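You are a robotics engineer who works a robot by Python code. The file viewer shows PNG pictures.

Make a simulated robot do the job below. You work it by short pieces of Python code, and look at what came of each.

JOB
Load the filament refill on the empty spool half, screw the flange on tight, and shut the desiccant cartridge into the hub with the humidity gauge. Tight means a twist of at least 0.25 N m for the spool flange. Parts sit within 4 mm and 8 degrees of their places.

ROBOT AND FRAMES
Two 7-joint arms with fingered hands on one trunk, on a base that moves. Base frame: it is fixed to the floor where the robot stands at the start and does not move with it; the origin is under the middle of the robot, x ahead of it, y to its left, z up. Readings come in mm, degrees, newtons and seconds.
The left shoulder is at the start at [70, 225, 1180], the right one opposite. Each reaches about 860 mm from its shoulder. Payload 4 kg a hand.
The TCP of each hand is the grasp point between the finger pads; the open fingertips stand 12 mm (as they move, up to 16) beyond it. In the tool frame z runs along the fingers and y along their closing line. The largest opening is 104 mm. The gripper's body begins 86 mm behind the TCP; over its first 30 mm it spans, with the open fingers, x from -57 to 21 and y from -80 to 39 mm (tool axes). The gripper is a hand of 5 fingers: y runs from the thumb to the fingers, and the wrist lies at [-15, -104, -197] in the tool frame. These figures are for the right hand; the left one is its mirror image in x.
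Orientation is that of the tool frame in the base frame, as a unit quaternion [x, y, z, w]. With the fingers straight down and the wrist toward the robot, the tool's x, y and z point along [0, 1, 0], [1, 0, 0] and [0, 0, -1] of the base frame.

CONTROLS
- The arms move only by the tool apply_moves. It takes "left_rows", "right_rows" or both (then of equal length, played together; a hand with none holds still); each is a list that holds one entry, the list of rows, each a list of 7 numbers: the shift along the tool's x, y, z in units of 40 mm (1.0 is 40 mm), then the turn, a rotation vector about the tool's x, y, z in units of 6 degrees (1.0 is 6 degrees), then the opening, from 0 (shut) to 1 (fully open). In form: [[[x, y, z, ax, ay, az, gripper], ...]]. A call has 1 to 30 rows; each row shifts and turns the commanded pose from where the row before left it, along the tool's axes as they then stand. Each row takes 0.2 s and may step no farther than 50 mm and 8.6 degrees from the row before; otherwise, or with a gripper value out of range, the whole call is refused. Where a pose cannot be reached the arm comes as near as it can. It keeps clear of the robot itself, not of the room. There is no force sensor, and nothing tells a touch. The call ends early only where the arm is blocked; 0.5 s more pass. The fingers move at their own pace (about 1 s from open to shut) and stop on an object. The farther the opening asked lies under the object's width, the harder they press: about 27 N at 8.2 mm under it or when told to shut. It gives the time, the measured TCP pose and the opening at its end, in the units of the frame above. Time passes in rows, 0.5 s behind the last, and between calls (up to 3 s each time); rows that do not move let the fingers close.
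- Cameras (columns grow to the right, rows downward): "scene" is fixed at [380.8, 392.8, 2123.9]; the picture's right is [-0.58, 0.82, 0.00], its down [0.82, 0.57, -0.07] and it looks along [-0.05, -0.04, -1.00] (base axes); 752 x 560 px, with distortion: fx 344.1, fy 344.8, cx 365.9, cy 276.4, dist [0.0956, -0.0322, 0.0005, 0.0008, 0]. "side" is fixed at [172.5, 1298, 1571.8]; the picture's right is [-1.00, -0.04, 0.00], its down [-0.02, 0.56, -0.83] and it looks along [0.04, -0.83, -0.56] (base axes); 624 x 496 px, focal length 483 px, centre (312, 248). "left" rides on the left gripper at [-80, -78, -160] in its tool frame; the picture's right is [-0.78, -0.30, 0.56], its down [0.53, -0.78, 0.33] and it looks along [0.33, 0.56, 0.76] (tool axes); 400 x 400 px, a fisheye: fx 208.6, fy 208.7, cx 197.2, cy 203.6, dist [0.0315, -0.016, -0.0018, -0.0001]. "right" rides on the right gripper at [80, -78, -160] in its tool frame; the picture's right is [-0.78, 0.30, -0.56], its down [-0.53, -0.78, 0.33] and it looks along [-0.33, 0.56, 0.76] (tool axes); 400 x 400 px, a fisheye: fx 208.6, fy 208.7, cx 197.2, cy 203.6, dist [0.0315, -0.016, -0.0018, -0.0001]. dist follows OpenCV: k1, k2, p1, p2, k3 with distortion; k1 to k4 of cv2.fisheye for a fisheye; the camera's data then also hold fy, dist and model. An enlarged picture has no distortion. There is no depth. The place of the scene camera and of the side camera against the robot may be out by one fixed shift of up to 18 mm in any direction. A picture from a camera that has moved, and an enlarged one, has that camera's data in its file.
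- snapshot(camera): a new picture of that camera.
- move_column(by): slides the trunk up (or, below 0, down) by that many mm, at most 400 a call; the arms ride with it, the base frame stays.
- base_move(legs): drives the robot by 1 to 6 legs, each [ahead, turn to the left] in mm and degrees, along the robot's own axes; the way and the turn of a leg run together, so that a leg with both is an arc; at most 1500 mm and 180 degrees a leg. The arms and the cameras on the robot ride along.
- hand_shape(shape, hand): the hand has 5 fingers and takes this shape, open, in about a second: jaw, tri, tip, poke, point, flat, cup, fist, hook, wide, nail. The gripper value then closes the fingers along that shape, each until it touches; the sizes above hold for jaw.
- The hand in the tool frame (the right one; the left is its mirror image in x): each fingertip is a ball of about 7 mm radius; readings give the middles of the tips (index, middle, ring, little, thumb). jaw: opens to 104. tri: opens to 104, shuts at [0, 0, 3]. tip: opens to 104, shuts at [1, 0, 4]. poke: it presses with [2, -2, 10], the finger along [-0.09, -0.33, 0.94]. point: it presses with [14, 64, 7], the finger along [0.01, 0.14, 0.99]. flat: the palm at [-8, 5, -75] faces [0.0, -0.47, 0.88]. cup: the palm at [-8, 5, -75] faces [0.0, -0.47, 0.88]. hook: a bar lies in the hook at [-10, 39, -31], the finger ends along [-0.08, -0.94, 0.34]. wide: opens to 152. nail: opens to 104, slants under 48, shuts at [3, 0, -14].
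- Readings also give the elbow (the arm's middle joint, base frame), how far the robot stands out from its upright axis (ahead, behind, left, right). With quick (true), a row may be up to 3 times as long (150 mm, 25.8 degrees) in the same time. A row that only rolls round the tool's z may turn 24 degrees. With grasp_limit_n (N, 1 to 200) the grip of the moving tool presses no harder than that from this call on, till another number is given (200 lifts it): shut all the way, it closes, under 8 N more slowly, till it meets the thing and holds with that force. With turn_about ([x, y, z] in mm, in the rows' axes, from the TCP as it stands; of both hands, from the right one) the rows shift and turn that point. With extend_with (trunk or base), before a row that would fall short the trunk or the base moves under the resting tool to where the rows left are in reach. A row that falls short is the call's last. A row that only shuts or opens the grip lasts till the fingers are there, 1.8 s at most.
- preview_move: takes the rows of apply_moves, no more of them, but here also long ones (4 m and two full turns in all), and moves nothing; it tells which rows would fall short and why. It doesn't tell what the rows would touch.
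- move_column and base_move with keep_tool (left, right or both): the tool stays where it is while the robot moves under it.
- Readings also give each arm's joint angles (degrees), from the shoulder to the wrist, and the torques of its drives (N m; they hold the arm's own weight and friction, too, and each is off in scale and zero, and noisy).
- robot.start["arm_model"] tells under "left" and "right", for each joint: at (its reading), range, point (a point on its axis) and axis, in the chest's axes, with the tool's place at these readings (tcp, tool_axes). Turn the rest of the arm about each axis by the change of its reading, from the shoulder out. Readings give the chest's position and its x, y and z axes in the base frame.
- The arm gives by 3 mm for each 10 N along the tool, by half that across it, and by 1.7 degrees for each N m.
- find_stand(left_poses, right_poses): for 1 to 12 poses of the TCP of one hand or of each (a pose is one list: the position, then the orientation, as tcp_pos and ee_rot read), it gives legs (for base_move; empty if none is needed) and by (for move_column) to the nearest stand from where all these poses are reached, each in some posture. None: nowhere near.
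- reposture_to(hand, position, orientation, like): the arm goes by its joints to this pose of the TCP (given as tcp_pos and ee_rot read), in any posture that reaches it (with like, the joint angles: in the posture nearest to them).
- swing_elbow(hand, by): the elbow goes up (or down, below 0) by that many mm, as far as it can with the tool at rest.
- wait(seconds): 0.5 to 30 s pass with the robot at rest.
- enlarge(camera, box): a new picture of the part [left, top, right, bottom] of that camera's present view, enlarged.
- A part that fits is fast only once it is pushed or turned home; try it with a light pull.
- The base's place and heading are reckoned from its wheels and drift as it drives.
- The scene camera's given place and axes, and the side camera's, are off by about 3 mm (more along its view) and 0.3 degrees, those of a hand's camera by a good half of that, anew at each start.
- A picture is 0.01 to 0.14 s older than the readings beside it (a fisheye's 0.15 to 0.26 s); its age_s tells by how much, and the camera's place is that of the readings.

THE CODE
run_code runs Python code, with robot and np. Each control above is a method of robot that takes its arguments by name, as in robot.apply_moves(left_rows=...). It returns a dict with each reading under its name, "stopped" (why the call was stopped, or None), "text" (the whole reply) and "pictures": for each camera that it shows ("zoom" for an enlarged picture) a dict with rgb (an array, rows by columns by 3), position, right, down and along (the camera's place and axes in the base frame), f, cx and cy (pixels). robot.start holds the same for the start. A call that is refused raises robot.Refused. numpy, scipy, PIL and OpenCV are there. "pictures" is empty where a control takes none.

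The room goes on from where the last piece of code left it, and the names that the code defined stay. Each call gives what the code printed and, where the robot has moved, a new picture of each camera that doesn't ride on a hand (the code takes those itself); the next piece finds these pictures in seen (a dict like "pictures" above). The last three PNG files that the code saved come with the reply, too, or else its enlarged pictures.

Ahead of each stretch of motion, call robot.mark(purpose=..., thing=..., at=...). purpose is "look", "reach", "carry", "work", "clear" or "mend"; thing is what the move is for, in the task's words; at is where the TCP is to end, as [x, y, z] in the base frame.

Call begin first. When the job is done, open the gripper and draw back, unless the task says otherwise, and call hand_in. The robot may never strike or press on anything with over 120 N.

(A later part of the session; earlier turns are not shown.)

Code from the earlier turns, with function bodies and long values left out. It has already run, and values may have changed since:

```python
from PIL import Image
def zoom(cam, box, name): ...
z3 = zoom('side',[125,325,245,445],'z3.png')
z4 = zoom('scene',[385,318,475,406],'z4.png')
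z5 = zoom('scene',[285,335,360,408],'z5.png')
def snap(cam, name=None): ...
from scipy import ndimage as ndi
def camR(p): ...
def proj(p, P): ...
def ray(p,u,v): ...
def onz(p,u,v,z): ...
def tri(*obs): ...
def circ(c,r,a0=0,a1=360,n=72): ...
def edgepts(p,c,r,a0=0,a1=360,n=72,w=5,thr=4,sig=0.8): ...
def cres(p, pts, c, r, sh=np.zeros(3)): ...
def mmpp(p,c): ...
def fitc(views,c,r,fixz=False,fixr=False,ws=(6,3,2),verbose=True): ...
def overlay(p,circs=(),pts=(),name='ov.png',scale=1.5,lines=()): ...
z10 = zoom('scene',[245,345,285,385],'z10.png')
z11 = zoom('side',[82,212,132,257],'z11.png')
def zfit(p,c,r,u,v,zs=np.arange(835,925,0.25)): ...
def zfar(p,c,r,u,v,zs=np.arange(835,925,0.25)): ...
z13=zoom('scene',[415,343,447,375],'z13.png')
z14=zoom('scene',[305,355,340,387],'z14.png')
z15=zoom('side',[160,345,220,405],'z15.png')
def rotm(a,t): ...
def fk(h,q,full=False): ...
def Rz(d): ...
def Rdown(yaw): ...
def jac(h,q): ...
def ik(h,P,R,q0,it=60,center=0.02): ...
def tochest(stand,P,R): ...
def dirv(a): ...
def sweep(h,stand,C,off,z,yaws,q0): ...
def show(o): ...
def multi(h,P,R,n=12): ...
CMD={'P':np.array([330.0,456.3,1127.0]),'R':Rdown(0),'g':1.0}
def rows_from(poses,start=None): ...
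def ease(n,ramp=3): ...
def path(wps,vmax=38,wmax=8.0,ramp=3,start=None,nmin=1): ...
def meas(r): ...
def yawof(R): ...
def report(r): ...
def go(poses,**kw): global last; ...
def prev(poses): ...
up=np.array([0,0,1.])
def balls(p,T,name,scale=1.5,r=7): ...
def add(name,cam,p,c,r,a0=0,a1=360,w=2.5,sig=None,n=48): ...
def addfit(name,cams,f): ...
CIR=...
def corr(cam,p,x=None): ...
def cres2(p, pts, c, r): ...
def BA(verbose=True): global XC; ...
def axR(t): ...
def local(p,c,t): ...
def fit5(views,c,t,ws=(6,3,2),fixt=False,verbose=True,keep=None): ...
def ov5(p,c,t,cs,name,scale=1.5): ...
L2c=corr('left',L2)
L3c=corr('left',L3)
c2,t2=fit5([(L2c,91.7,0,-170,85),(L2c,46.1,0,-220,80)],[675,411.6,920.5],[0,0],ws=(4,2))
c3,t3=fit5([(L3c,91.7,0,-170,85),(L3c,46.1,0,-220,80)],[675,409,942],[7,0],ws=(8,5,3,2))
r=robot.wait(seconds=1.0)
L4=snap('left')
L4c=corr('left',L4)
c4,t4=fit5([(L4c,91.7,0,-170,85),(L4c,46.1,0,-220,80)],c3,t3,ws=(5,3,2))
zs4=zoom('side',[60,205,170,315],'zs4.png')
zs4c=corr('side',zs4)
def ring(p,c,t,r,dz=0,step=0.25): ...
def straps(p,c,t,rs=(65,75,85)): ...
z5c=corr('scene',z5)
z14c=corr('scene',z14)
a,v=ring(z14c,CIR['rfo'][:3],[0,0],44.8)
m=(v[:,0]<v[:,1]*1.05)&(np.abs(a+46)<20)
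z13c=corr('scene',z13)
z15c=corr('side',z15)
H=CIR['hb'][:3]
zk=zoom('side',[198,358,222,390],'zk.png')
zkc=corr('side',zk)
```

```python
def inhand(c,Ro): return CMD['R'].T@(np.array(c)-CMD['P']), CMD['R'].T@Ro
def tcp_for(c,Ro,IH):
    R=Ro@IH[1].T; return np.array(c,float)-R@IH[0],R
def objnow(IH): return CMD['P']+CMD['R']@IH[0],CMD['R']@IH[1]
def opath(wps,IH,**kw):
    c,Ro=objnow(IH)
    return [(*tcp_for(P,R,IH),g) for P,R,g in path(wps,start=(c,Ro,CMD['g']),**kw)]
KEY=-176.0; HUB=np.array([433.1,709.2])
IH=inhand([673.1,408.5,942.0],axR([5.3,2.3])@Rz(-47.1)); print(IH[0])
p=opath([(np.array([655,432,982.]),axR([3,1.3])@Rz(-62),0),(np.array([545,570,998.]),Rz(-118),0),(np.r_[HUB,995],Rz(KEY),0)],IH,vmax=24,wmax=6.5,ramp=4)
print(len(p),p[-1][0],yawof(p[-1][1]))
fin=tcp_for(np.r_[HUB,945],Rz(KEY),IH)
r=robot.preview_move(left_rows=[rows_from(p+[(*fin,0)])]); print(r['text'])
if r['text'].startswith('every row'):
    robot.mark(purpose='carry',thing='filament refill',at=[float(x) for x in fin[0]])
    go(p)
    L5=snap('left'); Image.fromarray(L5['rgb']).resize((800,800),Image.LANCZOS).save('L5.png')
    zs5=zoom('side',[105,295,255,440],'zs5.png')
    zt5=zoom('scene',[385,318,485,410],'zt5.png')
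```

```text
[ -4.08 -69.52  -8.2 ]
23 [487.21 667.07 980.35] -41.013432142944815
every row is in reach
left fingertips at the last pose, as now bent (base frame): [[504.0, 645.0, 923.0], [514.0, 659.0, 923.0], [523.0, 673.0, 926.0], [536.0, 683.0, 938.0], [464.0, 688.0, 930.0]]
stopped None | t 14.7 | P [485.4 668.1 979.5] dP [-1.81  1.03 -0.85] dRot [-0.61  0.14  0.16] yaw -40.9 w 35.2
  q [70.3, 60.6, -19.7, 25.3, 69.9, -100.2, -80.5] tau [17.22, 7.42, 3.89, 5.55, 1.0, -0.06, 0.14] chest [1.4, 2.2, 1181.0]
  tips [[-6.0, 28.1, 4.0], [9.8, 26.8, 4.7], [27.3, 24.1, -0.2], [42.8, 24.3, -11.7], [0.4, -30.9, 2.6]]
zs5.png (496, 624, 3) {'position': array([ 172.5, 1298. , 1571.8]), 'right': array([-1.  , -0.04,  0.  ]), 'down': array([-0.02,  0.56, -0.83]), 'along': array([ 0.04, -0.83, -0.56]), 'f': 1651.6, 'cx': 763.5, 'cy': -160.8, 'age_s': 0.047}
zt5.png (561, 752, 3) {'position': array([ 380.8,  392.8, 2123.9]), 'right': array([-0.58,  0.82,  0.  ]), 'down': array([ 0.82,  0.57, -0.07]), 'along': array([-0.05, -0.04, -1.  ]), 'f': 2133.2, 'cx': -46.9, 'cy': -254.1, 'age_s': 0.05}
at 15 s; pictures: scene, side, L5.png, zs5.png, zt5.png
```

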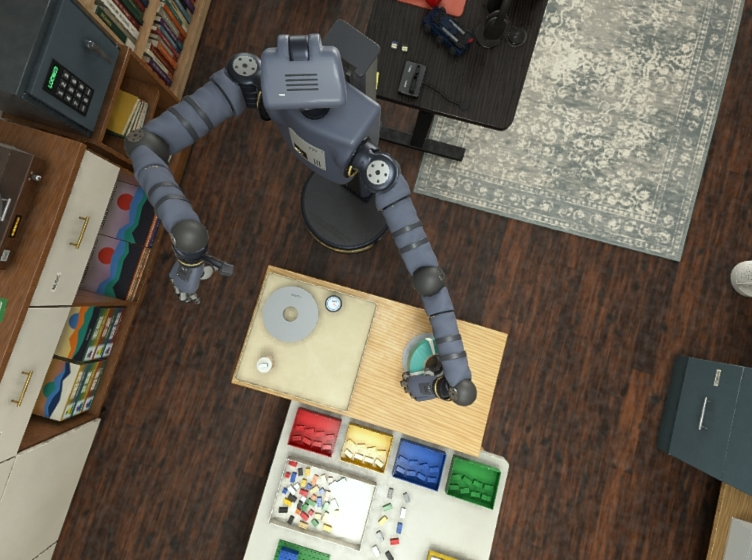

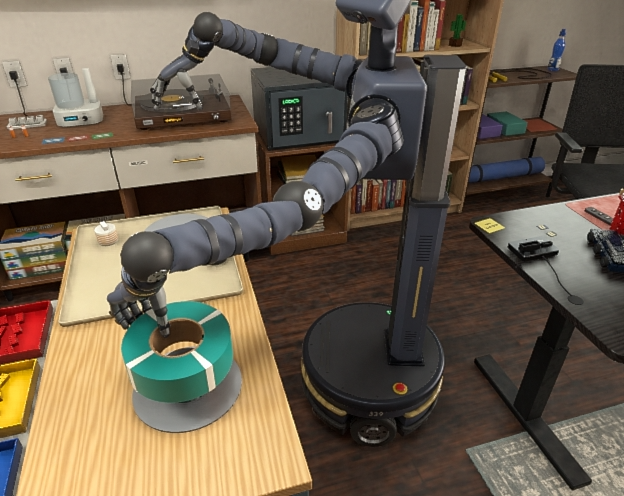

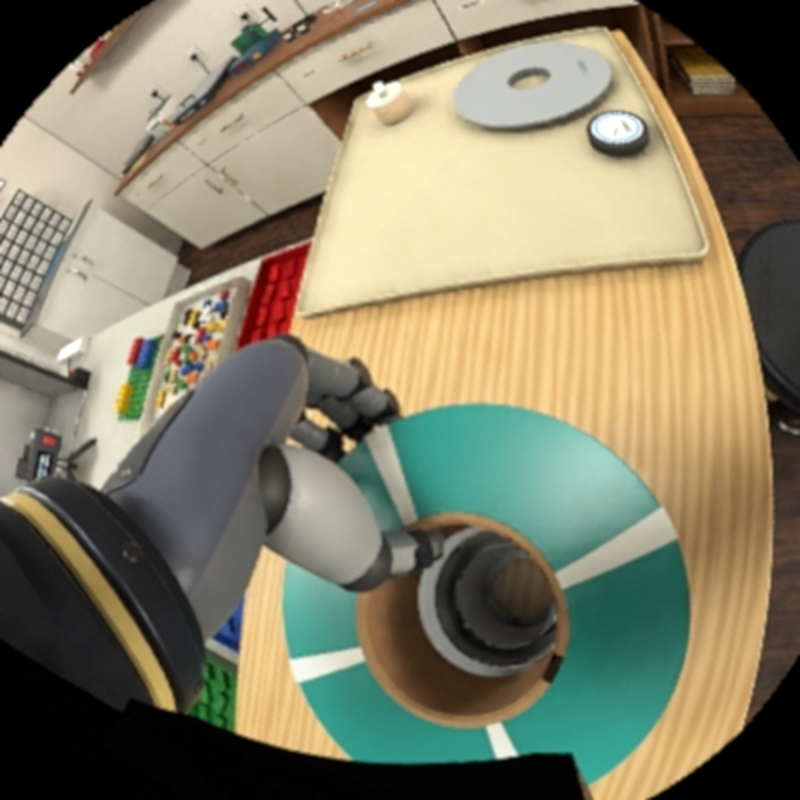

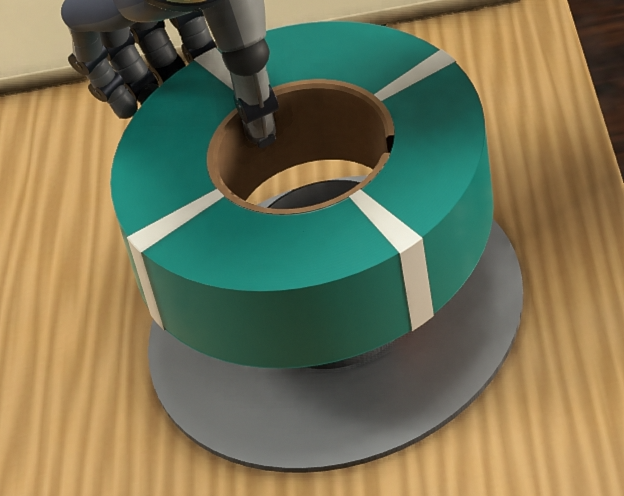

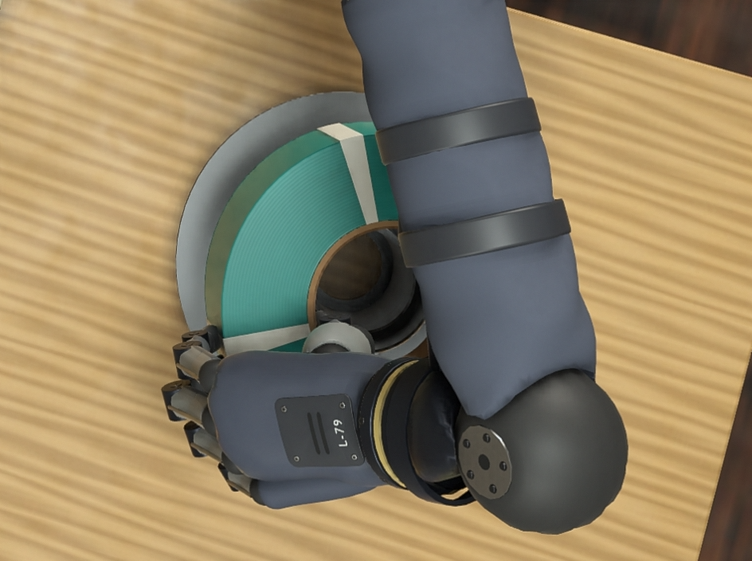

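```python
zs5c=corr('side',zs5); zt5c=corr('scene',zt5); L5c=corr('left',L5)
c5,t5=fit5([(zs5c,91.7,0,-15,290),(zs5c,46.1,0,-20,290),(zs5c,91.7,-57.5,60,150),(zt5c,91.7,0,-135,-50),(zt5c,46.1,0,-135,-50)],[433,709,992],[0,0],ws=(14,8,4,2))
c5s,t5s=fit5([(zs5c,91.7,0,-15,290),(zs5c,46.1,0,-20,290)],c5,t5,ws=(3,2))
c5h,t5h=fit5([(L5c,91.7,0,-220,-50),(L5c,91.7,0,10,60),(L5c,46.1,0,10,300)],c5,t5,ws=(4,2))
print(straps(zs5c,c5,t5),straps(zt5c,c5,t5),straps(L5c,c5h,t5h))
ov5(zs5c,c5,t5,[(91.7,0),(46.1,0),(91.7,-57.5),(41.4,-57.5)],'o1.png')
zh=zoom('left',[195,245,295,355],'zh.png'); zhc=corr('left',zh)
overlay(zhc,[(H,37.4),(H,39.4),(CIR['hi'][:3],31.2)],name='o2.png',scale=2.5)
ov5(zhc,c5h,t5h,[(46.1,0),(41.4,-55.5)],'o3.png',2.5)
```

```text
c [433.06 711.82 990.34] tilt [-1.91 -1.35] [(59, 0.14), (60, 0.16), (54, 0.17), (58, 0.21), (55, 0.29)]
c [433.43 711.   989.56] tilt [-1.96 -1.43] [(58, 0.1), (60, 0.16)]
c [432.98 709.55 990.2 ] tilt [-2.16 -1.27] [(55, 0.2), (57, 0.27), (59, 0.27)]
[[48.1, 138.4], [48.1, 138.4], [-131.5, 48.1, 138.4]] [[], [], [-131.0]] [[-131.4, -42.1, 48.1], [-131.4, -41.9, 48.2], [-131.5, -42.0, 48.2]]
zh.png (400, 400, 3) {'position': array([ 391.7,  654.3, 1148.7]), 'right': array([-0.78, -0.39, -0.49]), 'down': array([-0.27,  0.92, -0.29]), 'along': array([ 0.56, -0.1 , -0.82]), 'f': 526.8, 'cx': 39.7, 'cy': -106.1, 'age_s': 0.167}
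at 15 s; pictures: zh.png, o2.png, o3.png
```

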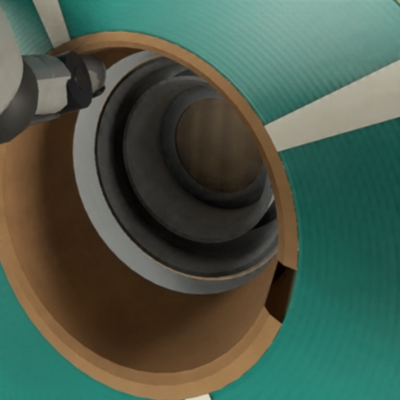

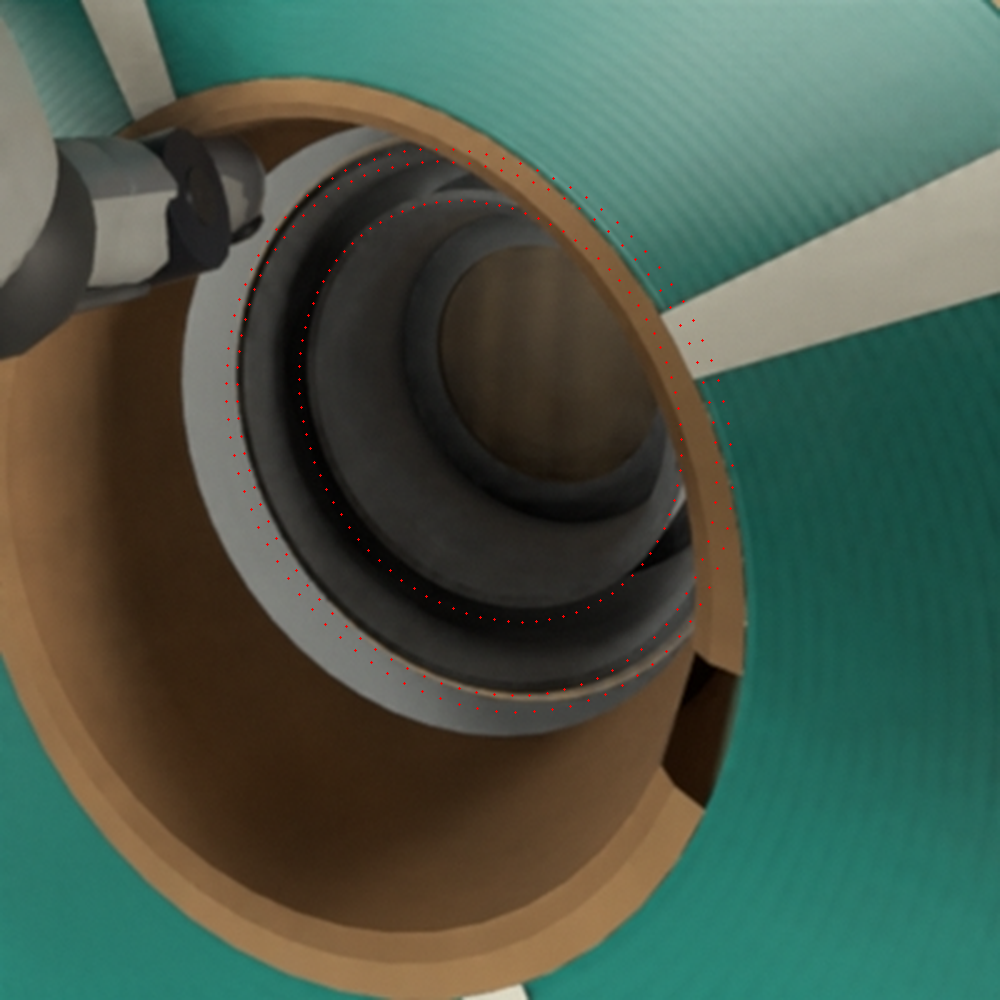

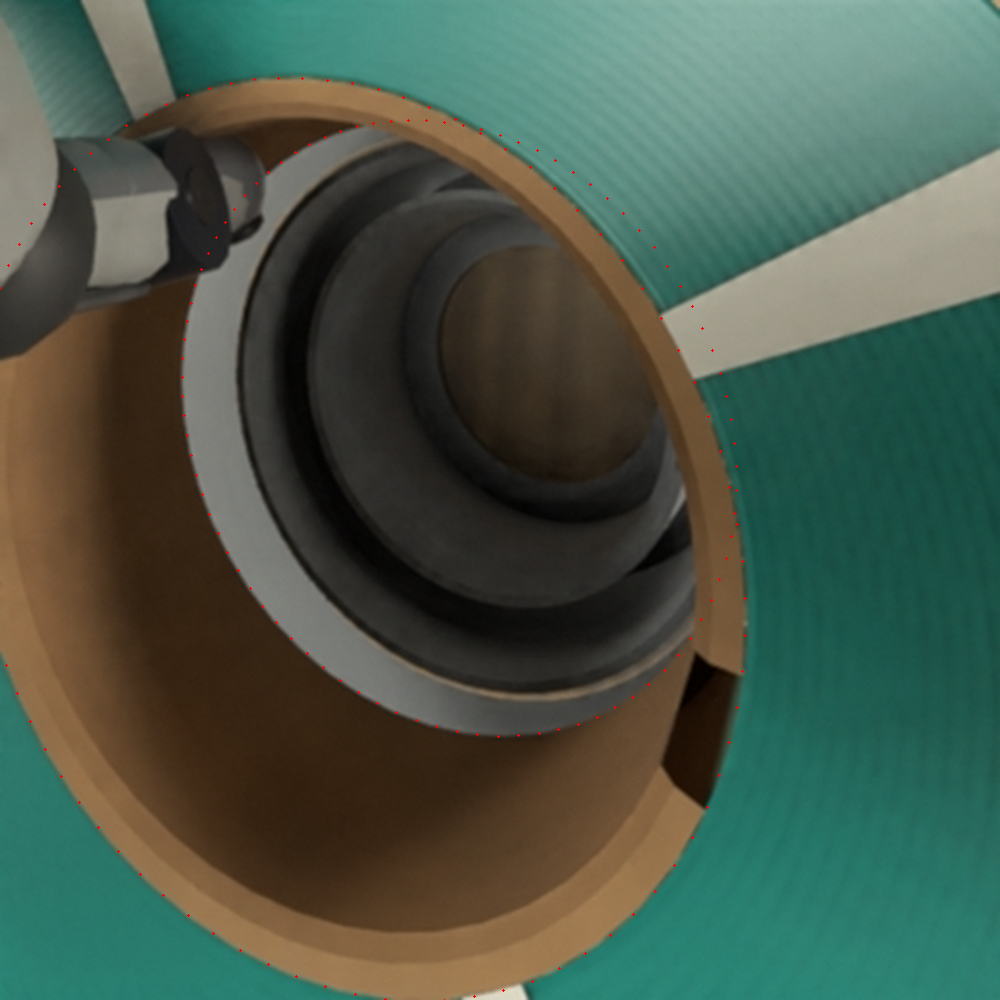

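```python
IH=inhand([433.1,711.5,990.2],axR([-2.0,-1.35])@Rz(-176.9))
p=opath([(np.r_[HUB,986],Rz(KEY),0),(np.r_[HUB,978],Rz(KEY),0),(np.r_[HUB,967],Rz(KEY),0)],IH,vmax=3.5,wmax=1.0,ramp=2)
print(len(p))
go(p)
L6=snap('left'); L6c=corr('left',L6)
zs6=zoom('side',[105,295,255,440],'zs6.png'); zs6c=corr('side',zs6)
zh6=zoom('left',[175,235,305,375],'zh6.png')
c6,t6=fit5([(zs6c,91.7,0,-15,290),(zs6c,46.1,0,-20,290),(zs6c,91.7,-57.5,60,150)],[433,709,967],[0,0],ws=(10,6,3,2))
print(straps(zs6c,c6,t6))
fitc([(zs6c,30,170)],[433,709.2,858.6],100.3,fixz=True,fixr=True,ws=(4,2))
fitc([(corr('side',zs5),30,170)],[433,709.2,858.6],100.3,fixz=True,fixr=True,ws=(4,2))
```

```text
10
stopped None | t 17.1 | P [486.8 668.9 952.5] dP [-0.83  2.88 -1.83] dRot [-0.1   0.27 -0.02] yaw -40.09 w 35.0
  q [64.2, 60.6, -18.6, 29.2, 70.7, -97.3, -78.9] tau [16.52, 11.04, 4.79, 5.04, 0.92, -0.02, 0.01] chest [1.5, 2.2, 1181.0]
  tips [[-6.0, 28.1, 4.0], [10.7, 26.8, 3.4], [27.5, 23.2, -0.8], [42.8, 24.3, -11.7], [0.2, -31.6, 3.2]]
zs6.png (496, 624, 3) {'position': array([ 172.5, 1298. , 1571.8]), 'right': array([-1.  , -0.04,  0.  ]), 'down': array([-0.02,  0.56, -0.83]), 'along': array([ 0.04, -0.83, -0.56]), 'f': 1651.6, 'cx': 763.5, 'cy': -160.8, 'age_s': 0.04}
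zh6.png (400, 400, 3) {'position': array([ 396.9,  647.8, 1125. ]), 'right': array([-0.79, -0.37, -0.48]), 'down': array([-0.29,  0.93, -0.24]), 'along': array([ 0.54, -0.06, -0.84]), 'f': 381.4, 'cx': 81.7, 'cy': -58.3, 'age_s': 0.16}
c [433.35 708.97 966.97] tilt [ 0.64 -0.13] [(57, 0.16), (59, 0.18), (55, 0.21)]
[[49.9, 140.1], [49.9, 140.1], [-128.9, 49.9, 140.1]]
[433.19 708.66 858.6 ] 100.3 [(62, 0.15)]
[433.14 708.66 858.6 ] 100.3 [(61, 0.14)]
at 17 s; pictures: scene, side, zs6.png, zh6.png
```

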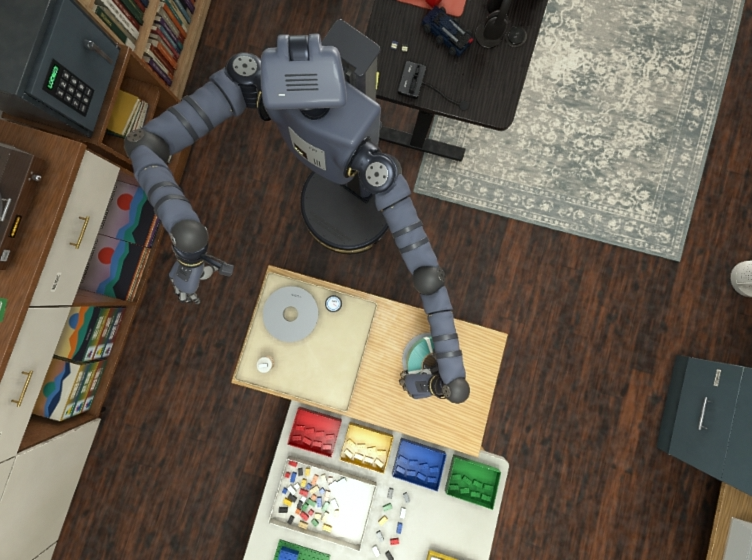

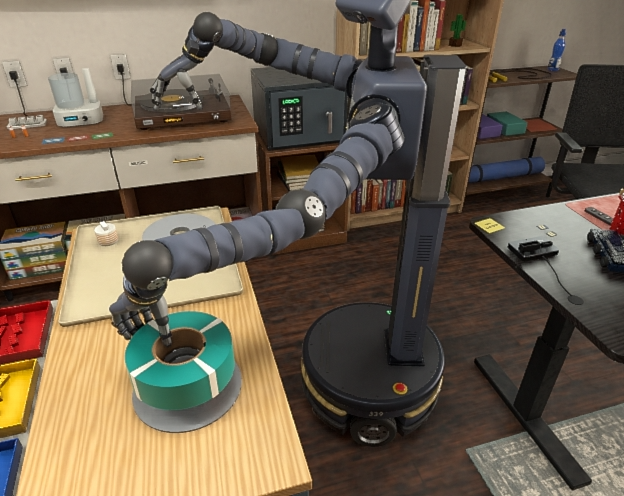

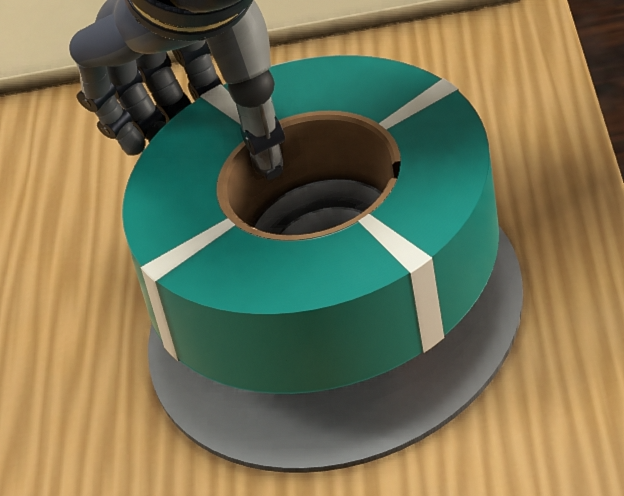

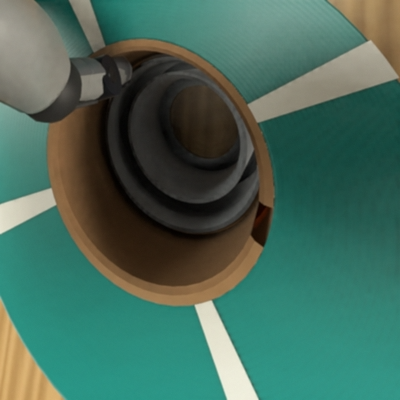

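```python
Pe=CMD['P']-23*up; Re=CMD['R']
go(path([(Pe,Re,0)],vmax=5,ramp=2))
zs7=zoom('side',[105,295,255,440],'zs7.png'); zs7c=corr('side',zs7)
c7,t7=fit5([(zs7c,91.7,0,-15,290),(zs7c,46.1,0,-20,290),(zs7c,91.7,-57.5,60,150)],[433,709,944],[0,0],ws=(10,6,3,2))
if abs(c7[2]-944)<3 and np.abs(t7).max()<2:
    robot.mark(purpose='clear',thing='filament refill',at=[float(x) for x in Pe+45*up])
    go([(Pe,Re,0.72)])
    zs8=zoom('side',[105,295,255,440],'zs8.png'); zs8c=corr('side',zs8)
    c8,t8=fit5([(zs8c,91.7,0,-15,290),(zs8c,46.1,0,-20,290)],[433,709,920.5],[0,0],ws=(10,6,3,2))
    print(straps(zs8c,c8,t8))
    zh8=zoom('left',[175,235,305,375],'zh8.png')
```

```text
stopped None | t 19.2 | P [488.1 666.  929.5] dP [ 0.47 -0.02 -1.83] dRot [-0.1   0.27 -0.02] yaw -40.09 w 34.9
  q [60.6, 60.2, -17.4, 29.3, 71.8, -95.1, -79.7] tau [16.84, 11.96, 4.61, 5.1, 0.91, -0.04, 0.07] chest [1.4, 2.2, 1181.0]
  tips [[-5.1, 27.7, 4.6], [10.7, 26.8, 3.4], [27.5, 23.2, -0.8], [42.8, 24.3, -11.7], [0.2, -31.6, 3.2]]
zs7.png (496, 624, 3) {'position': array([ 172.5, 1298. , 1571.8]), 'right': array([-1.  , -0.04,  0.  ]), 'down': array([-0.02,  0.56, -0.83]), 'along': array([ 0.04, -0.83, -0.56]), 'f': 1651.6, 'cx': 763.5, 'cy': -160.8, 'age_s': 0.033}
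c [432.58 707.99 944.79] tilt [ 1.05 -0.49] [(59, 0.18), (59, 0.19), (58, 0.06)]
stopped None | t 21.2 | P [487.6 665.6 930. ] dP [-0.03 -0.42 -1.33] dRot [ 0.1   0.11 -0.03] yaw -40.08 w 74.4
  q [60.8, 60.0, -17.5, 28.6, 71.6, -94.7, -80.1] tau [11.98, 9.16, 3.65, 3.24, 0.72, 0.24, -0.07] chest [0.8, 0.9, 1181.4]
  tips [[-6.3, 44.2, 4.5], [11.0, 43.8, 3.4], [26.8, 45.4, 1.1], [41.6, 42.9, -12.8], [0.0, -45.7, 2.6]]
zs8.png (496, 624, 3) {'position': array([ 172.5, 1298. , 1571.8]), 'right': array([-1.  , -0.04,  0.  ]), 'down': array([-0.02,  0.56, -0.83]), 'along': array([ 0.04, -0.83, -0.56]), 'f': 1651.6, 'cx': 763.5, 'cy': -160.8, 'age_s': 0.037}
c [434.52 707.35 920.3 ] tilt [-0.02  0.03] [(57, 0.12), (60, 0.15)]
[[-40.1, 50.1, 140.4], [50.1, 140.2], [-40.8, 50.1, 140.2]]
zh8.png (400, 400, 3) {'position': array([ 396.4,  643.9, 1102.5]), 'right': array([-0.79, -0.37, -0.49]), 'down': array([-0.29,  0.93, -0.24]), 'along': array([ 0.54, -0.05, -0.84]), 'f': 381.4, 'cx': 81.7, 'cy': -58.3, 'age_s': 0.157}
at 21 s; pictures: scene, side, zs7.png, zs8.png, zh8.png
```

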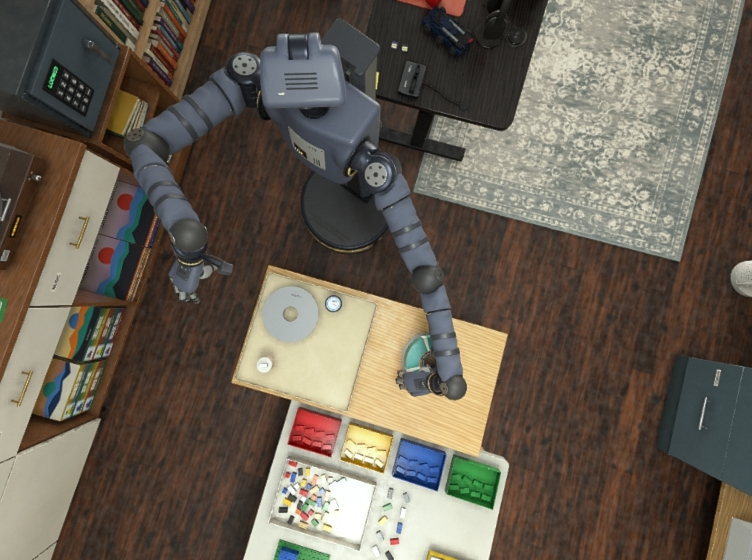

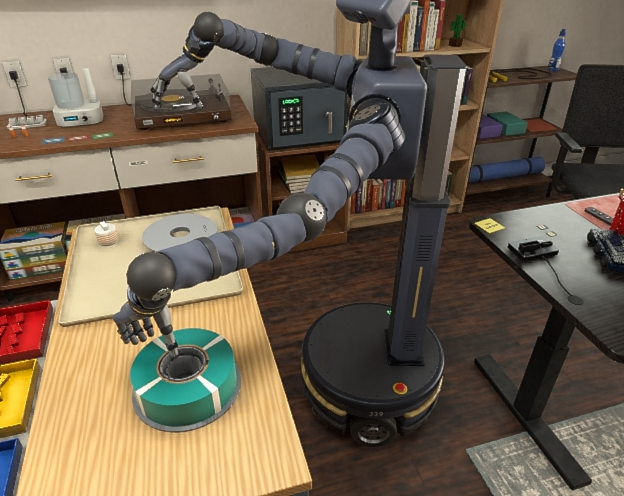

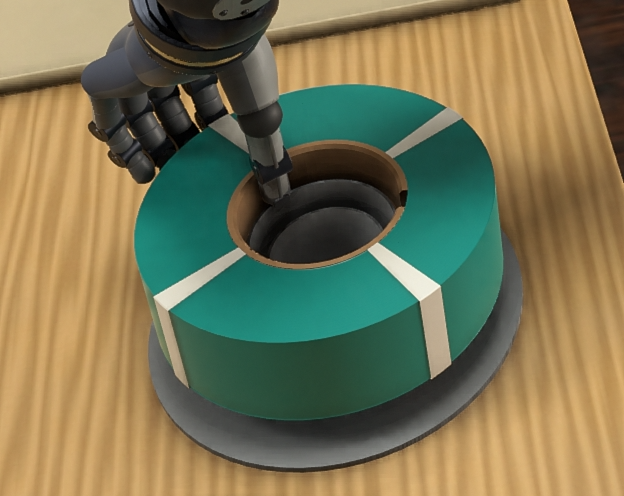

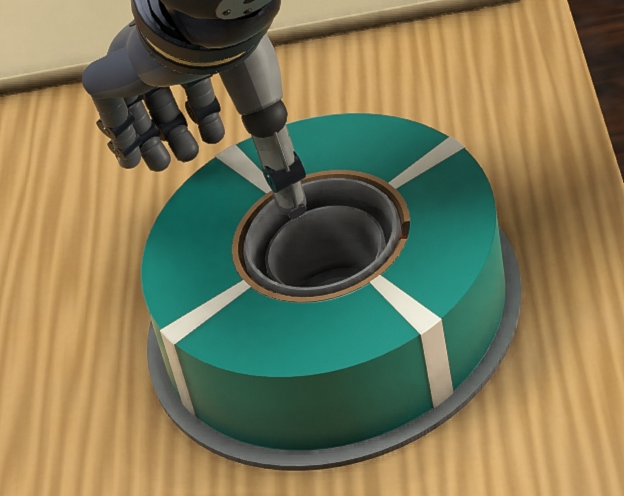

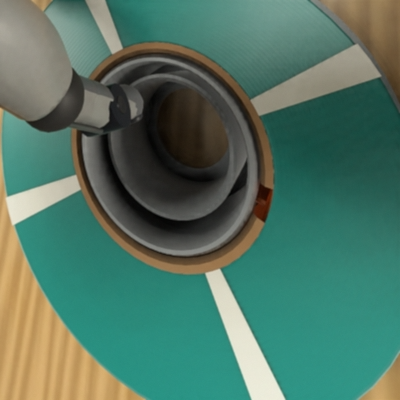

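```python
zh9=zoom('left',[200,250,285,335],'zh9.png')
im=np.clip((zh9['rgb']/255.)**0.6*290,0,255).astype(np.uint8)
Image.fromarray(im).resize((1000,1000),Image.BICUBIC).save('e1.png')
zs9=zoom('side',[155,340,215,390],'zs9.png')
im=np.clip((zs9['rgb']/255.)**0.6*290,0,255).astype(np.uint8)
Image.fromarray(im).resize((1000,795),Image.BICUBIC).save('e2.png')
zf=zoom('left',[215,10,335,85],'zf.png')
```

```text
zh9.png (400, 400, 3) {'position': array([ 396.4,  643.9, 1102.5]), 'right': array([-0.79, -0.37, -0.49]), 'down': array([-0.29,  0.93, -0.24]), 'along': array([ 0.54, -0.05, -0.84]), 'f': 732.6, 'cx': 5.9, 'cy': -165.4, 'age_s': 0.157}
zs9.png (496, 624, 3) {'position': array([ 172.5, 1298. , 1571.8]), 'right': array([-1.  , -0.04,  0.  ]), 'down': array([-0.02,  0.56, -0.83]), 'along': array([ 0.04, -0.83, -0.56]), 'f': 4789.7, 'cx': 1571.8, 'cy': -912.6, 'age_s': 0.037}
zf.png (400, 400, 3) {'position': array([ 396.4,  643.9, 1102.5]), 'right': array([-0.79, -0.37, -0.49]), 'down': array([-0.29,  0.93, -0.24]), 'along': array([ 0.54, -0.05, -0.84]), 'f': 195.2, 'cx': -18.7, 'cy': 418.3, 'age_s': 0.157}
at 21 s; pictures: zs9.png, e2.png, zf.png
```

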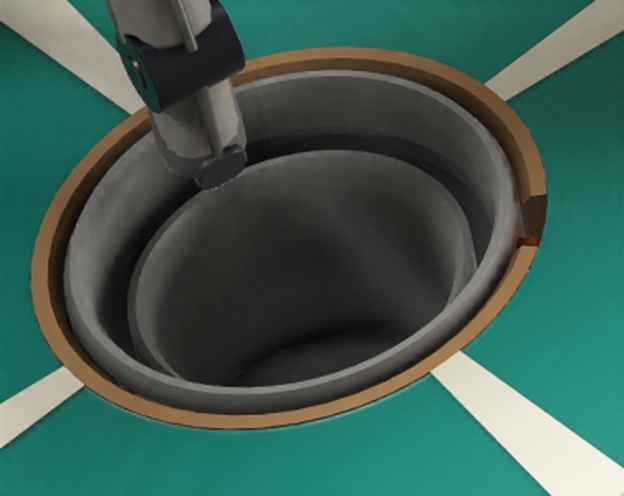

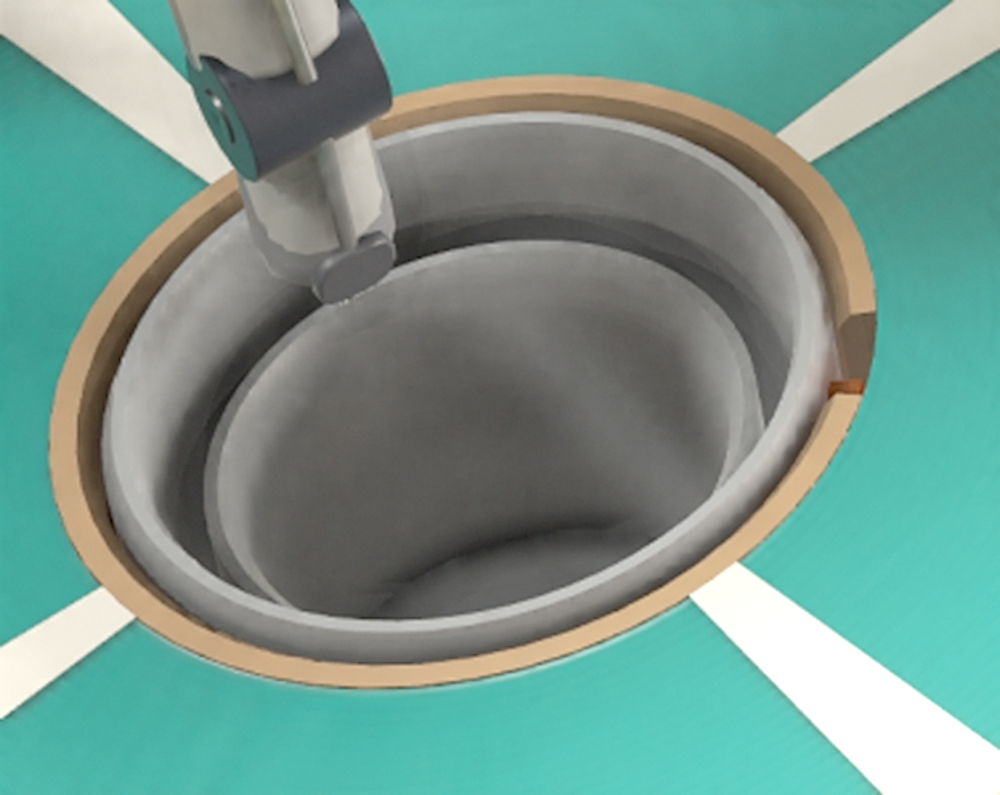

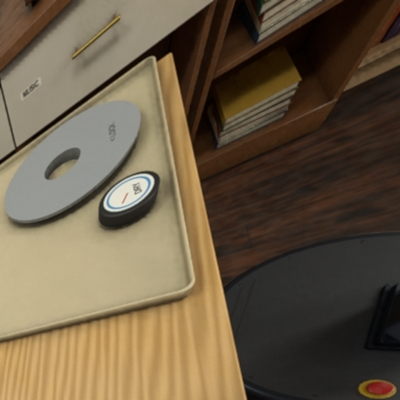

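```python
HUB=np.array([434.5,707.4])
FLc=CIR['flh'][:3].copy()
def fpose(C,ztop,yaw,dz=0):
    R=Rdown(yaw); return np.r_[C[:2],ztop]+R@np.array([3,63.9,dz]),R
yf=45
F1,RF1=fpose(FLc,FLc[2],yf)
pf=path([(CMD['P']+np.array([6,-14,32]),Rdown(-37),.76),(np.array([575,440,965.]),Rdown(5),.85),(F1+45*up,RF1,.9)])
print(len(pf))
for y0,y1 in [(120,-50),(135,-60),(150,-70),(165,-80)]:
    seq=[pf[2],pf[5],pf[8],pf[11],pf[-1],(F1,RF1,.9),(F1+70*up,RF1,0),(*fpose((FLc[:2]+HUB)/2,965,(yf+y0)/2),0),(*fpose(HUB,950,y0),0)]+[(*fpose(HUB,928,y),0) for y in np.linspace(y0,y1,12)]
    r=robot.preview_move(left_rows=[rows_from(seq)]); print(y0,y1,r['text'].split('\n')[0])
```

```text
15
120 -50 every row is in reach
135 -60 every row is in reach
150 -70 left hand would fall short: row 21 (row 21: the arm is stretched; short by 5.0 mm and 6.0 degrees; no clear posture reaches the last pose from here; it does with the base 100.0 mm ahead and 0.0 to the left; it does with the tool turned by [14.0, -6.0, 0.0] degrees about the base axes; with extend_with the robot looks for a place from which the rows are in reach)
165 -80 left hand would fall short: row 21 (row 21: joint 4 at its end (1 is at the shoulder); short by 15.0 mm and 14.0 degrees; no clear posture reaches the last pose from here; it does with the base 100.0 mm ahead and 0.0 to the left; it does with the tool turned by [12.0, -9.0, 0.0] degrees about the base axes; with extend_with the robot looks for a place from which the rows are in reach)
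at 21 s; pictures: scene, side
```

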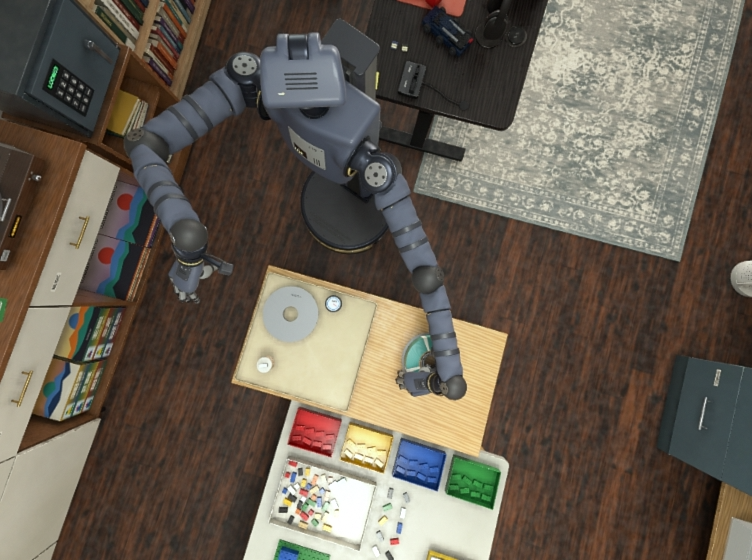

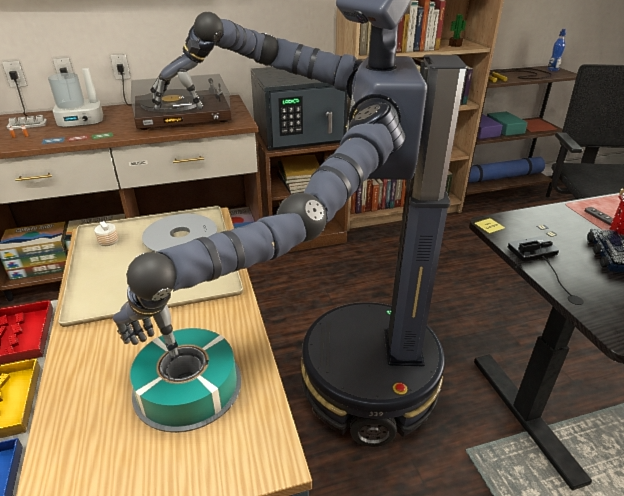

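```python
r=robot.preview_move(left_rows=[rows_from(pf+[(F1,RF1,.9)])]); print(r['text'].split('\n')[0])
if r['text'].startswith('every row'):
    robot.mark(purpose='reach',thing='spool flange',at=[float(x) for x in F1])
    go(pf)
    L10=snap('left'); L10c=corr('left',L10); Image.fromarray(L10['rgb']).resize((800,800),Image.LANCZOS).save('L10.png')
    cf,tf=fit5([(L10c,100.4,0,-200,50),(L10c,27.45,0,-250,30)],FLc,[0,0],ws=(5,3,2),fixt=True)
    zt10=zoom('scene',[392,325,468,398],'zt10.png'); zs10=zoom('side',[125,322,245,435],'zs10.png')
    zt10c=corr('scene',zt10); zs10c=corr('side',zs10)
    hb2=fitc([(zt10c,),(zs10c,)],np.r_[HUB,922.3],37.4,ws=(3,2))
    hi2=fitc([(zt10c,)],np.r_[HUB,909.1],31.2,fixz=True,ws=(3,2))
    rr2=fitc([(zt10c,),(zs10c,)],np.r_[HUB,920.3],91.7,ws=(3,2))
    print(straps(zt10c,rr2[0],[0,0]))
```

```text
every row is in reach
stopped None | t 24.6 | P [629.2 241.7 918.1] dP [ 1.95 -2.3  -3.04] dRot [ 0.02 -0.26 -0.03] yaw 44.97 w 91.2
  q [47.9, 22.1, -35.6, 90.0, 7.0, -106.9, 67.3] tau [18.03, 2.24, 5.21, 2.97, -0.52, 0.49, -0.1] chest [0.7, 0.6, 1181.4]
  tips [[-6.1, 54.2, 3.7], [10.8, 52.8, 2.9], [26.8, 53.0, 1.3], [42.6, 53.0, -16.9], [0.1, -53.9, 3.5]]
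c [583.45 198.33 877.88] tilt [0. 0.] [(58, 0.01), (60, 0.01)]
zt10.png (561, 752, 3) {'position': array([ 380.8,  392.8, 2123.9]), 'right': array([-0.58,  0.82,  0.  ]), 'down': array([ 0.82,  0.57, -0.07]), 'along': array([-0.05, -0.04, -1.  ]), 'f': 2684.8, 'cx': -118.7, 'cy': -374.7, 'age_s': 0.054}
zs10.png (496, 624, 3) {'position': array([ 172.5, 1298. , 1571.8]), 'right': array([-1.  , -0.04,  0.  ]), 'down': array([-0.02,  0.56, -0.83]), 'along': array([ 0.04, -0.83, -0.56]), 'f': 2119.3, 'cx': 869.5, 'cy': -324.8, 'age_s': 0.051}
[434.39 707.81 922.71] 37.61 [(53, 0.37), (56, 1.01)]
[434.2 707.8 909.1] 31.14 [(72, 0.01)]
[434.32 708.   920.65] 91.55 [(67, 0.33), (69, 0.24)]
[[-129.6, -39.9, 50.1, 140.4], [-129.8, -39.9, 50.1, 140.4], [-129.8, -40.0, 50.1, 140.4]]
at 25 s; pictures: scene, side, L10.png, zt10.png, zs10.png
```

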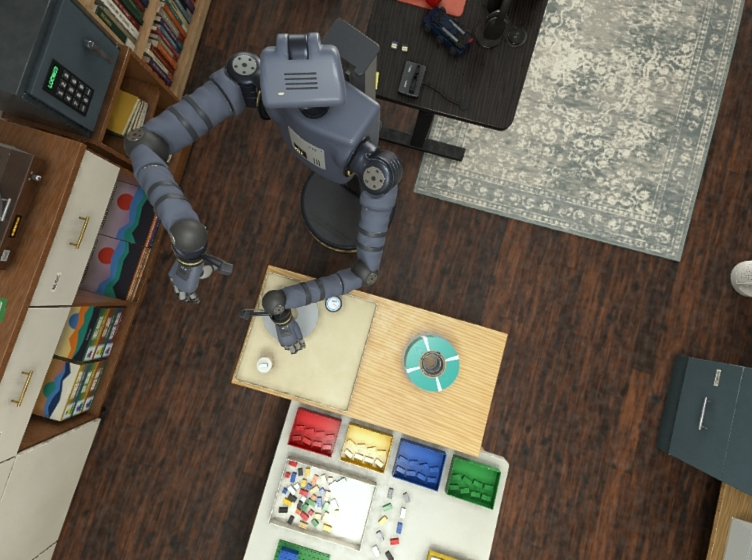

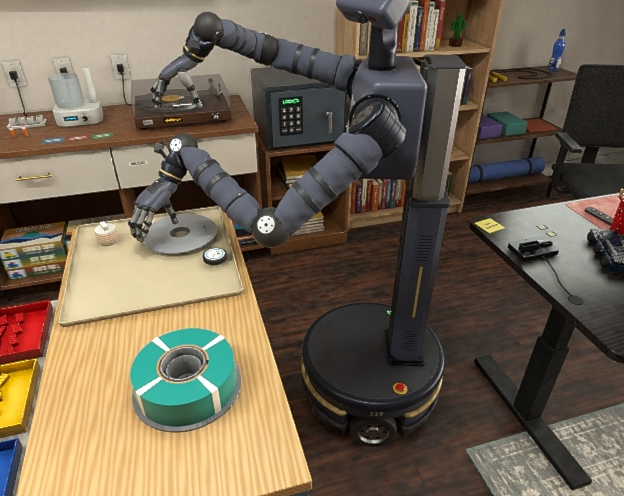

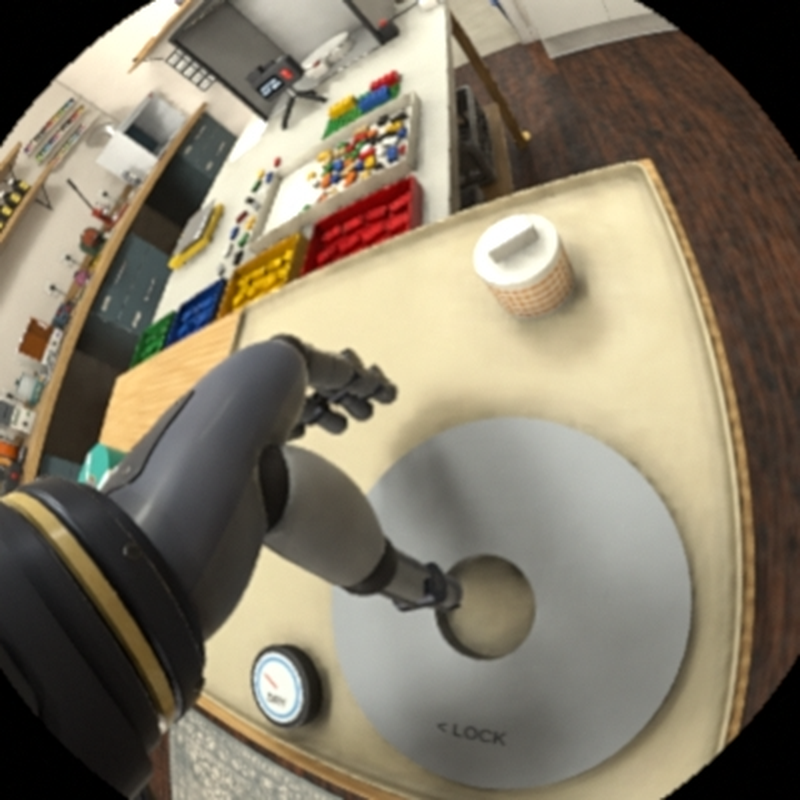

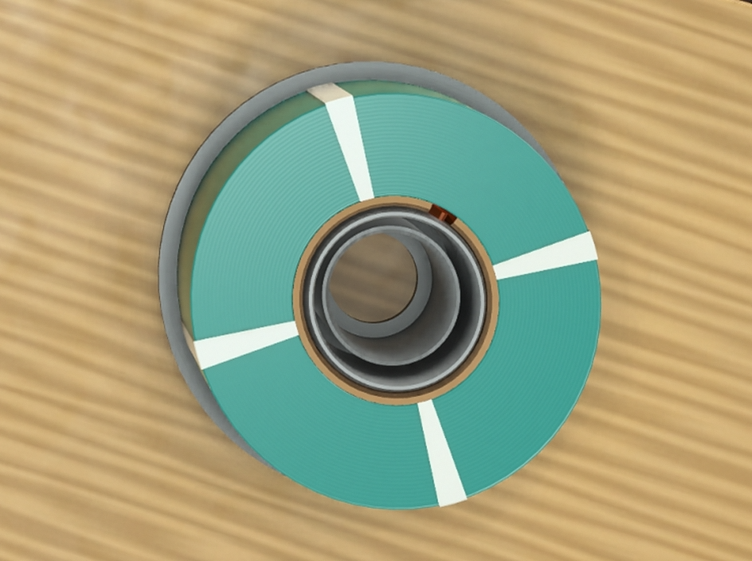

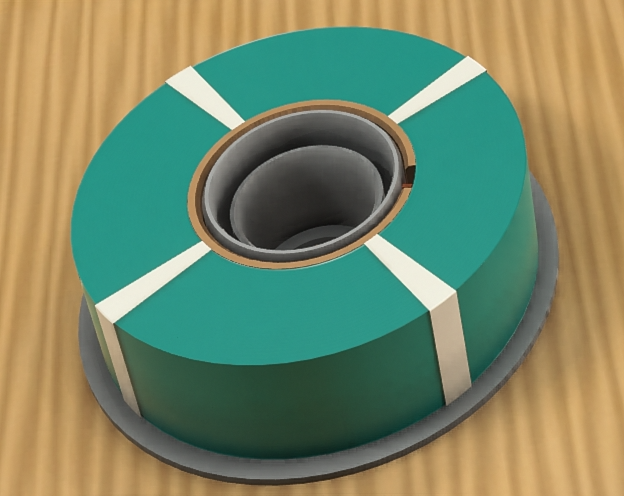

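```python
HUB=np.array([434.3,707.8])
r=robot.wait(seconds=0.5); last=r; report(r)
L11=snap('left'); L11c=corr('left',L11)
cf,tf=fit5([(L11c,100.4,0,-200,50),(L11c,27.45,0,-250,30)],FLc,[0,0],ws=(5,3,2),fixt=True)
zc=zoom('left',[228,98,298,168],'zc.png'); zcc=corr('left',zc)
ct2=fitc([(zcc,),(corr('scene',z10),),(corr('side',z11),)],CIR['ct'][:3],26.1,ws=(5,3))
Pm,Rm=meas(last); T11=[Pm+Rm@np.array(t) for t in last['left_fingertips']]
zs11=zoom('side',[120,195,200,255],'zs11.png'); balls(corr('side',zs11),T11,'o1.png')
zr11=zoom('right',[0,140,110,260],'zr11.png'); balls(corr('right',zr11),T11,'o2.png',2.5)
zg=zoom('left',[115,312,172,372],'zg.png')
```

```text
stopped None | t 25.1 | P [629.5 242.  918.5] dP [ 2.25 -2.   -2.64] dRot [ 0.06 -0.15 -0.28] yaw 44.72 w 91.2
  q [48.0, 22.1, -35.6, 90.0, 7.1, -106.8, 67.1] tau [17.18, 2.94, 5.05, 3.05, -0.59, 0.44, -0.12] chest [0.7, 0.6, 1181.4]
  tips [[-6.1, 54.2, 3.7], [10.8, 52.8, 2.9], [26.8, 53.0, 1.3], [42.6, 53.0, -16.9], [0.1, -53.9, 3.5]]
c [583.69 199.06 878.09] tilt [0. 0.] [(59, 0.02), (60, 0.02)]
zc.png (400, 400, 3) {'position': array([ 630.1,  131.8, 1078.6]), 'right': array([ 0.34, -0.76, -0.56]), 'down': array([-0.93, -0.17, -0.33]), 'along': array([ 0.16,  0.63, -0.76]), 'f': 939.4, 'cx': -139.4, 'cy': 562.4, 'age_s': 0.179}
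[774.31 229.89 903.74] 25.94 [(18, 1.2), (72, 0.38), (66, 0.37)]
zs11.png (496, 624, 3) {'position': array([ 172.5, 1298. , 1571.8]), 'right': array([-1.  , -0.04,  0.  ]), 'down': array([-0.02,  0.56, -0.83]), 'along': array([ 0.04, -0.83, -0.56]), 'f': 3766.1, 'cx': 1497.6, 'cy': 427.4, 'age_s': 0.026}
zr11.png (400, 400, 3) {'position': array([ 518.1,   83.4, 1323.4]), 'right': array([ 0.3 , -0.78,  0.56]), 'down': array([-0.78, -0.53, -0.33]), 'along': array([ 0.56, -0.33, -0.76]), 'f': 409.5, 'cx': 580.7, 'cy': 211.3, 'age_s': 0.222}
zg.png (400, 400, 3) {'position': array([ 630.1,  131.8, 1078.6]), 'right': array([ 0.34, -0.76, -0.56]), 'down': array([-0.93, -0.17, -0.33]), 'along': array([ 0.16,  0.63, -0.76]), 'f': 755.6, 'cx': 452.7, 'cy': -431.0, 'age_s': 0.179}
at 25 s; pictures: scene, side, zr11.png, o2.png, zg.png
```

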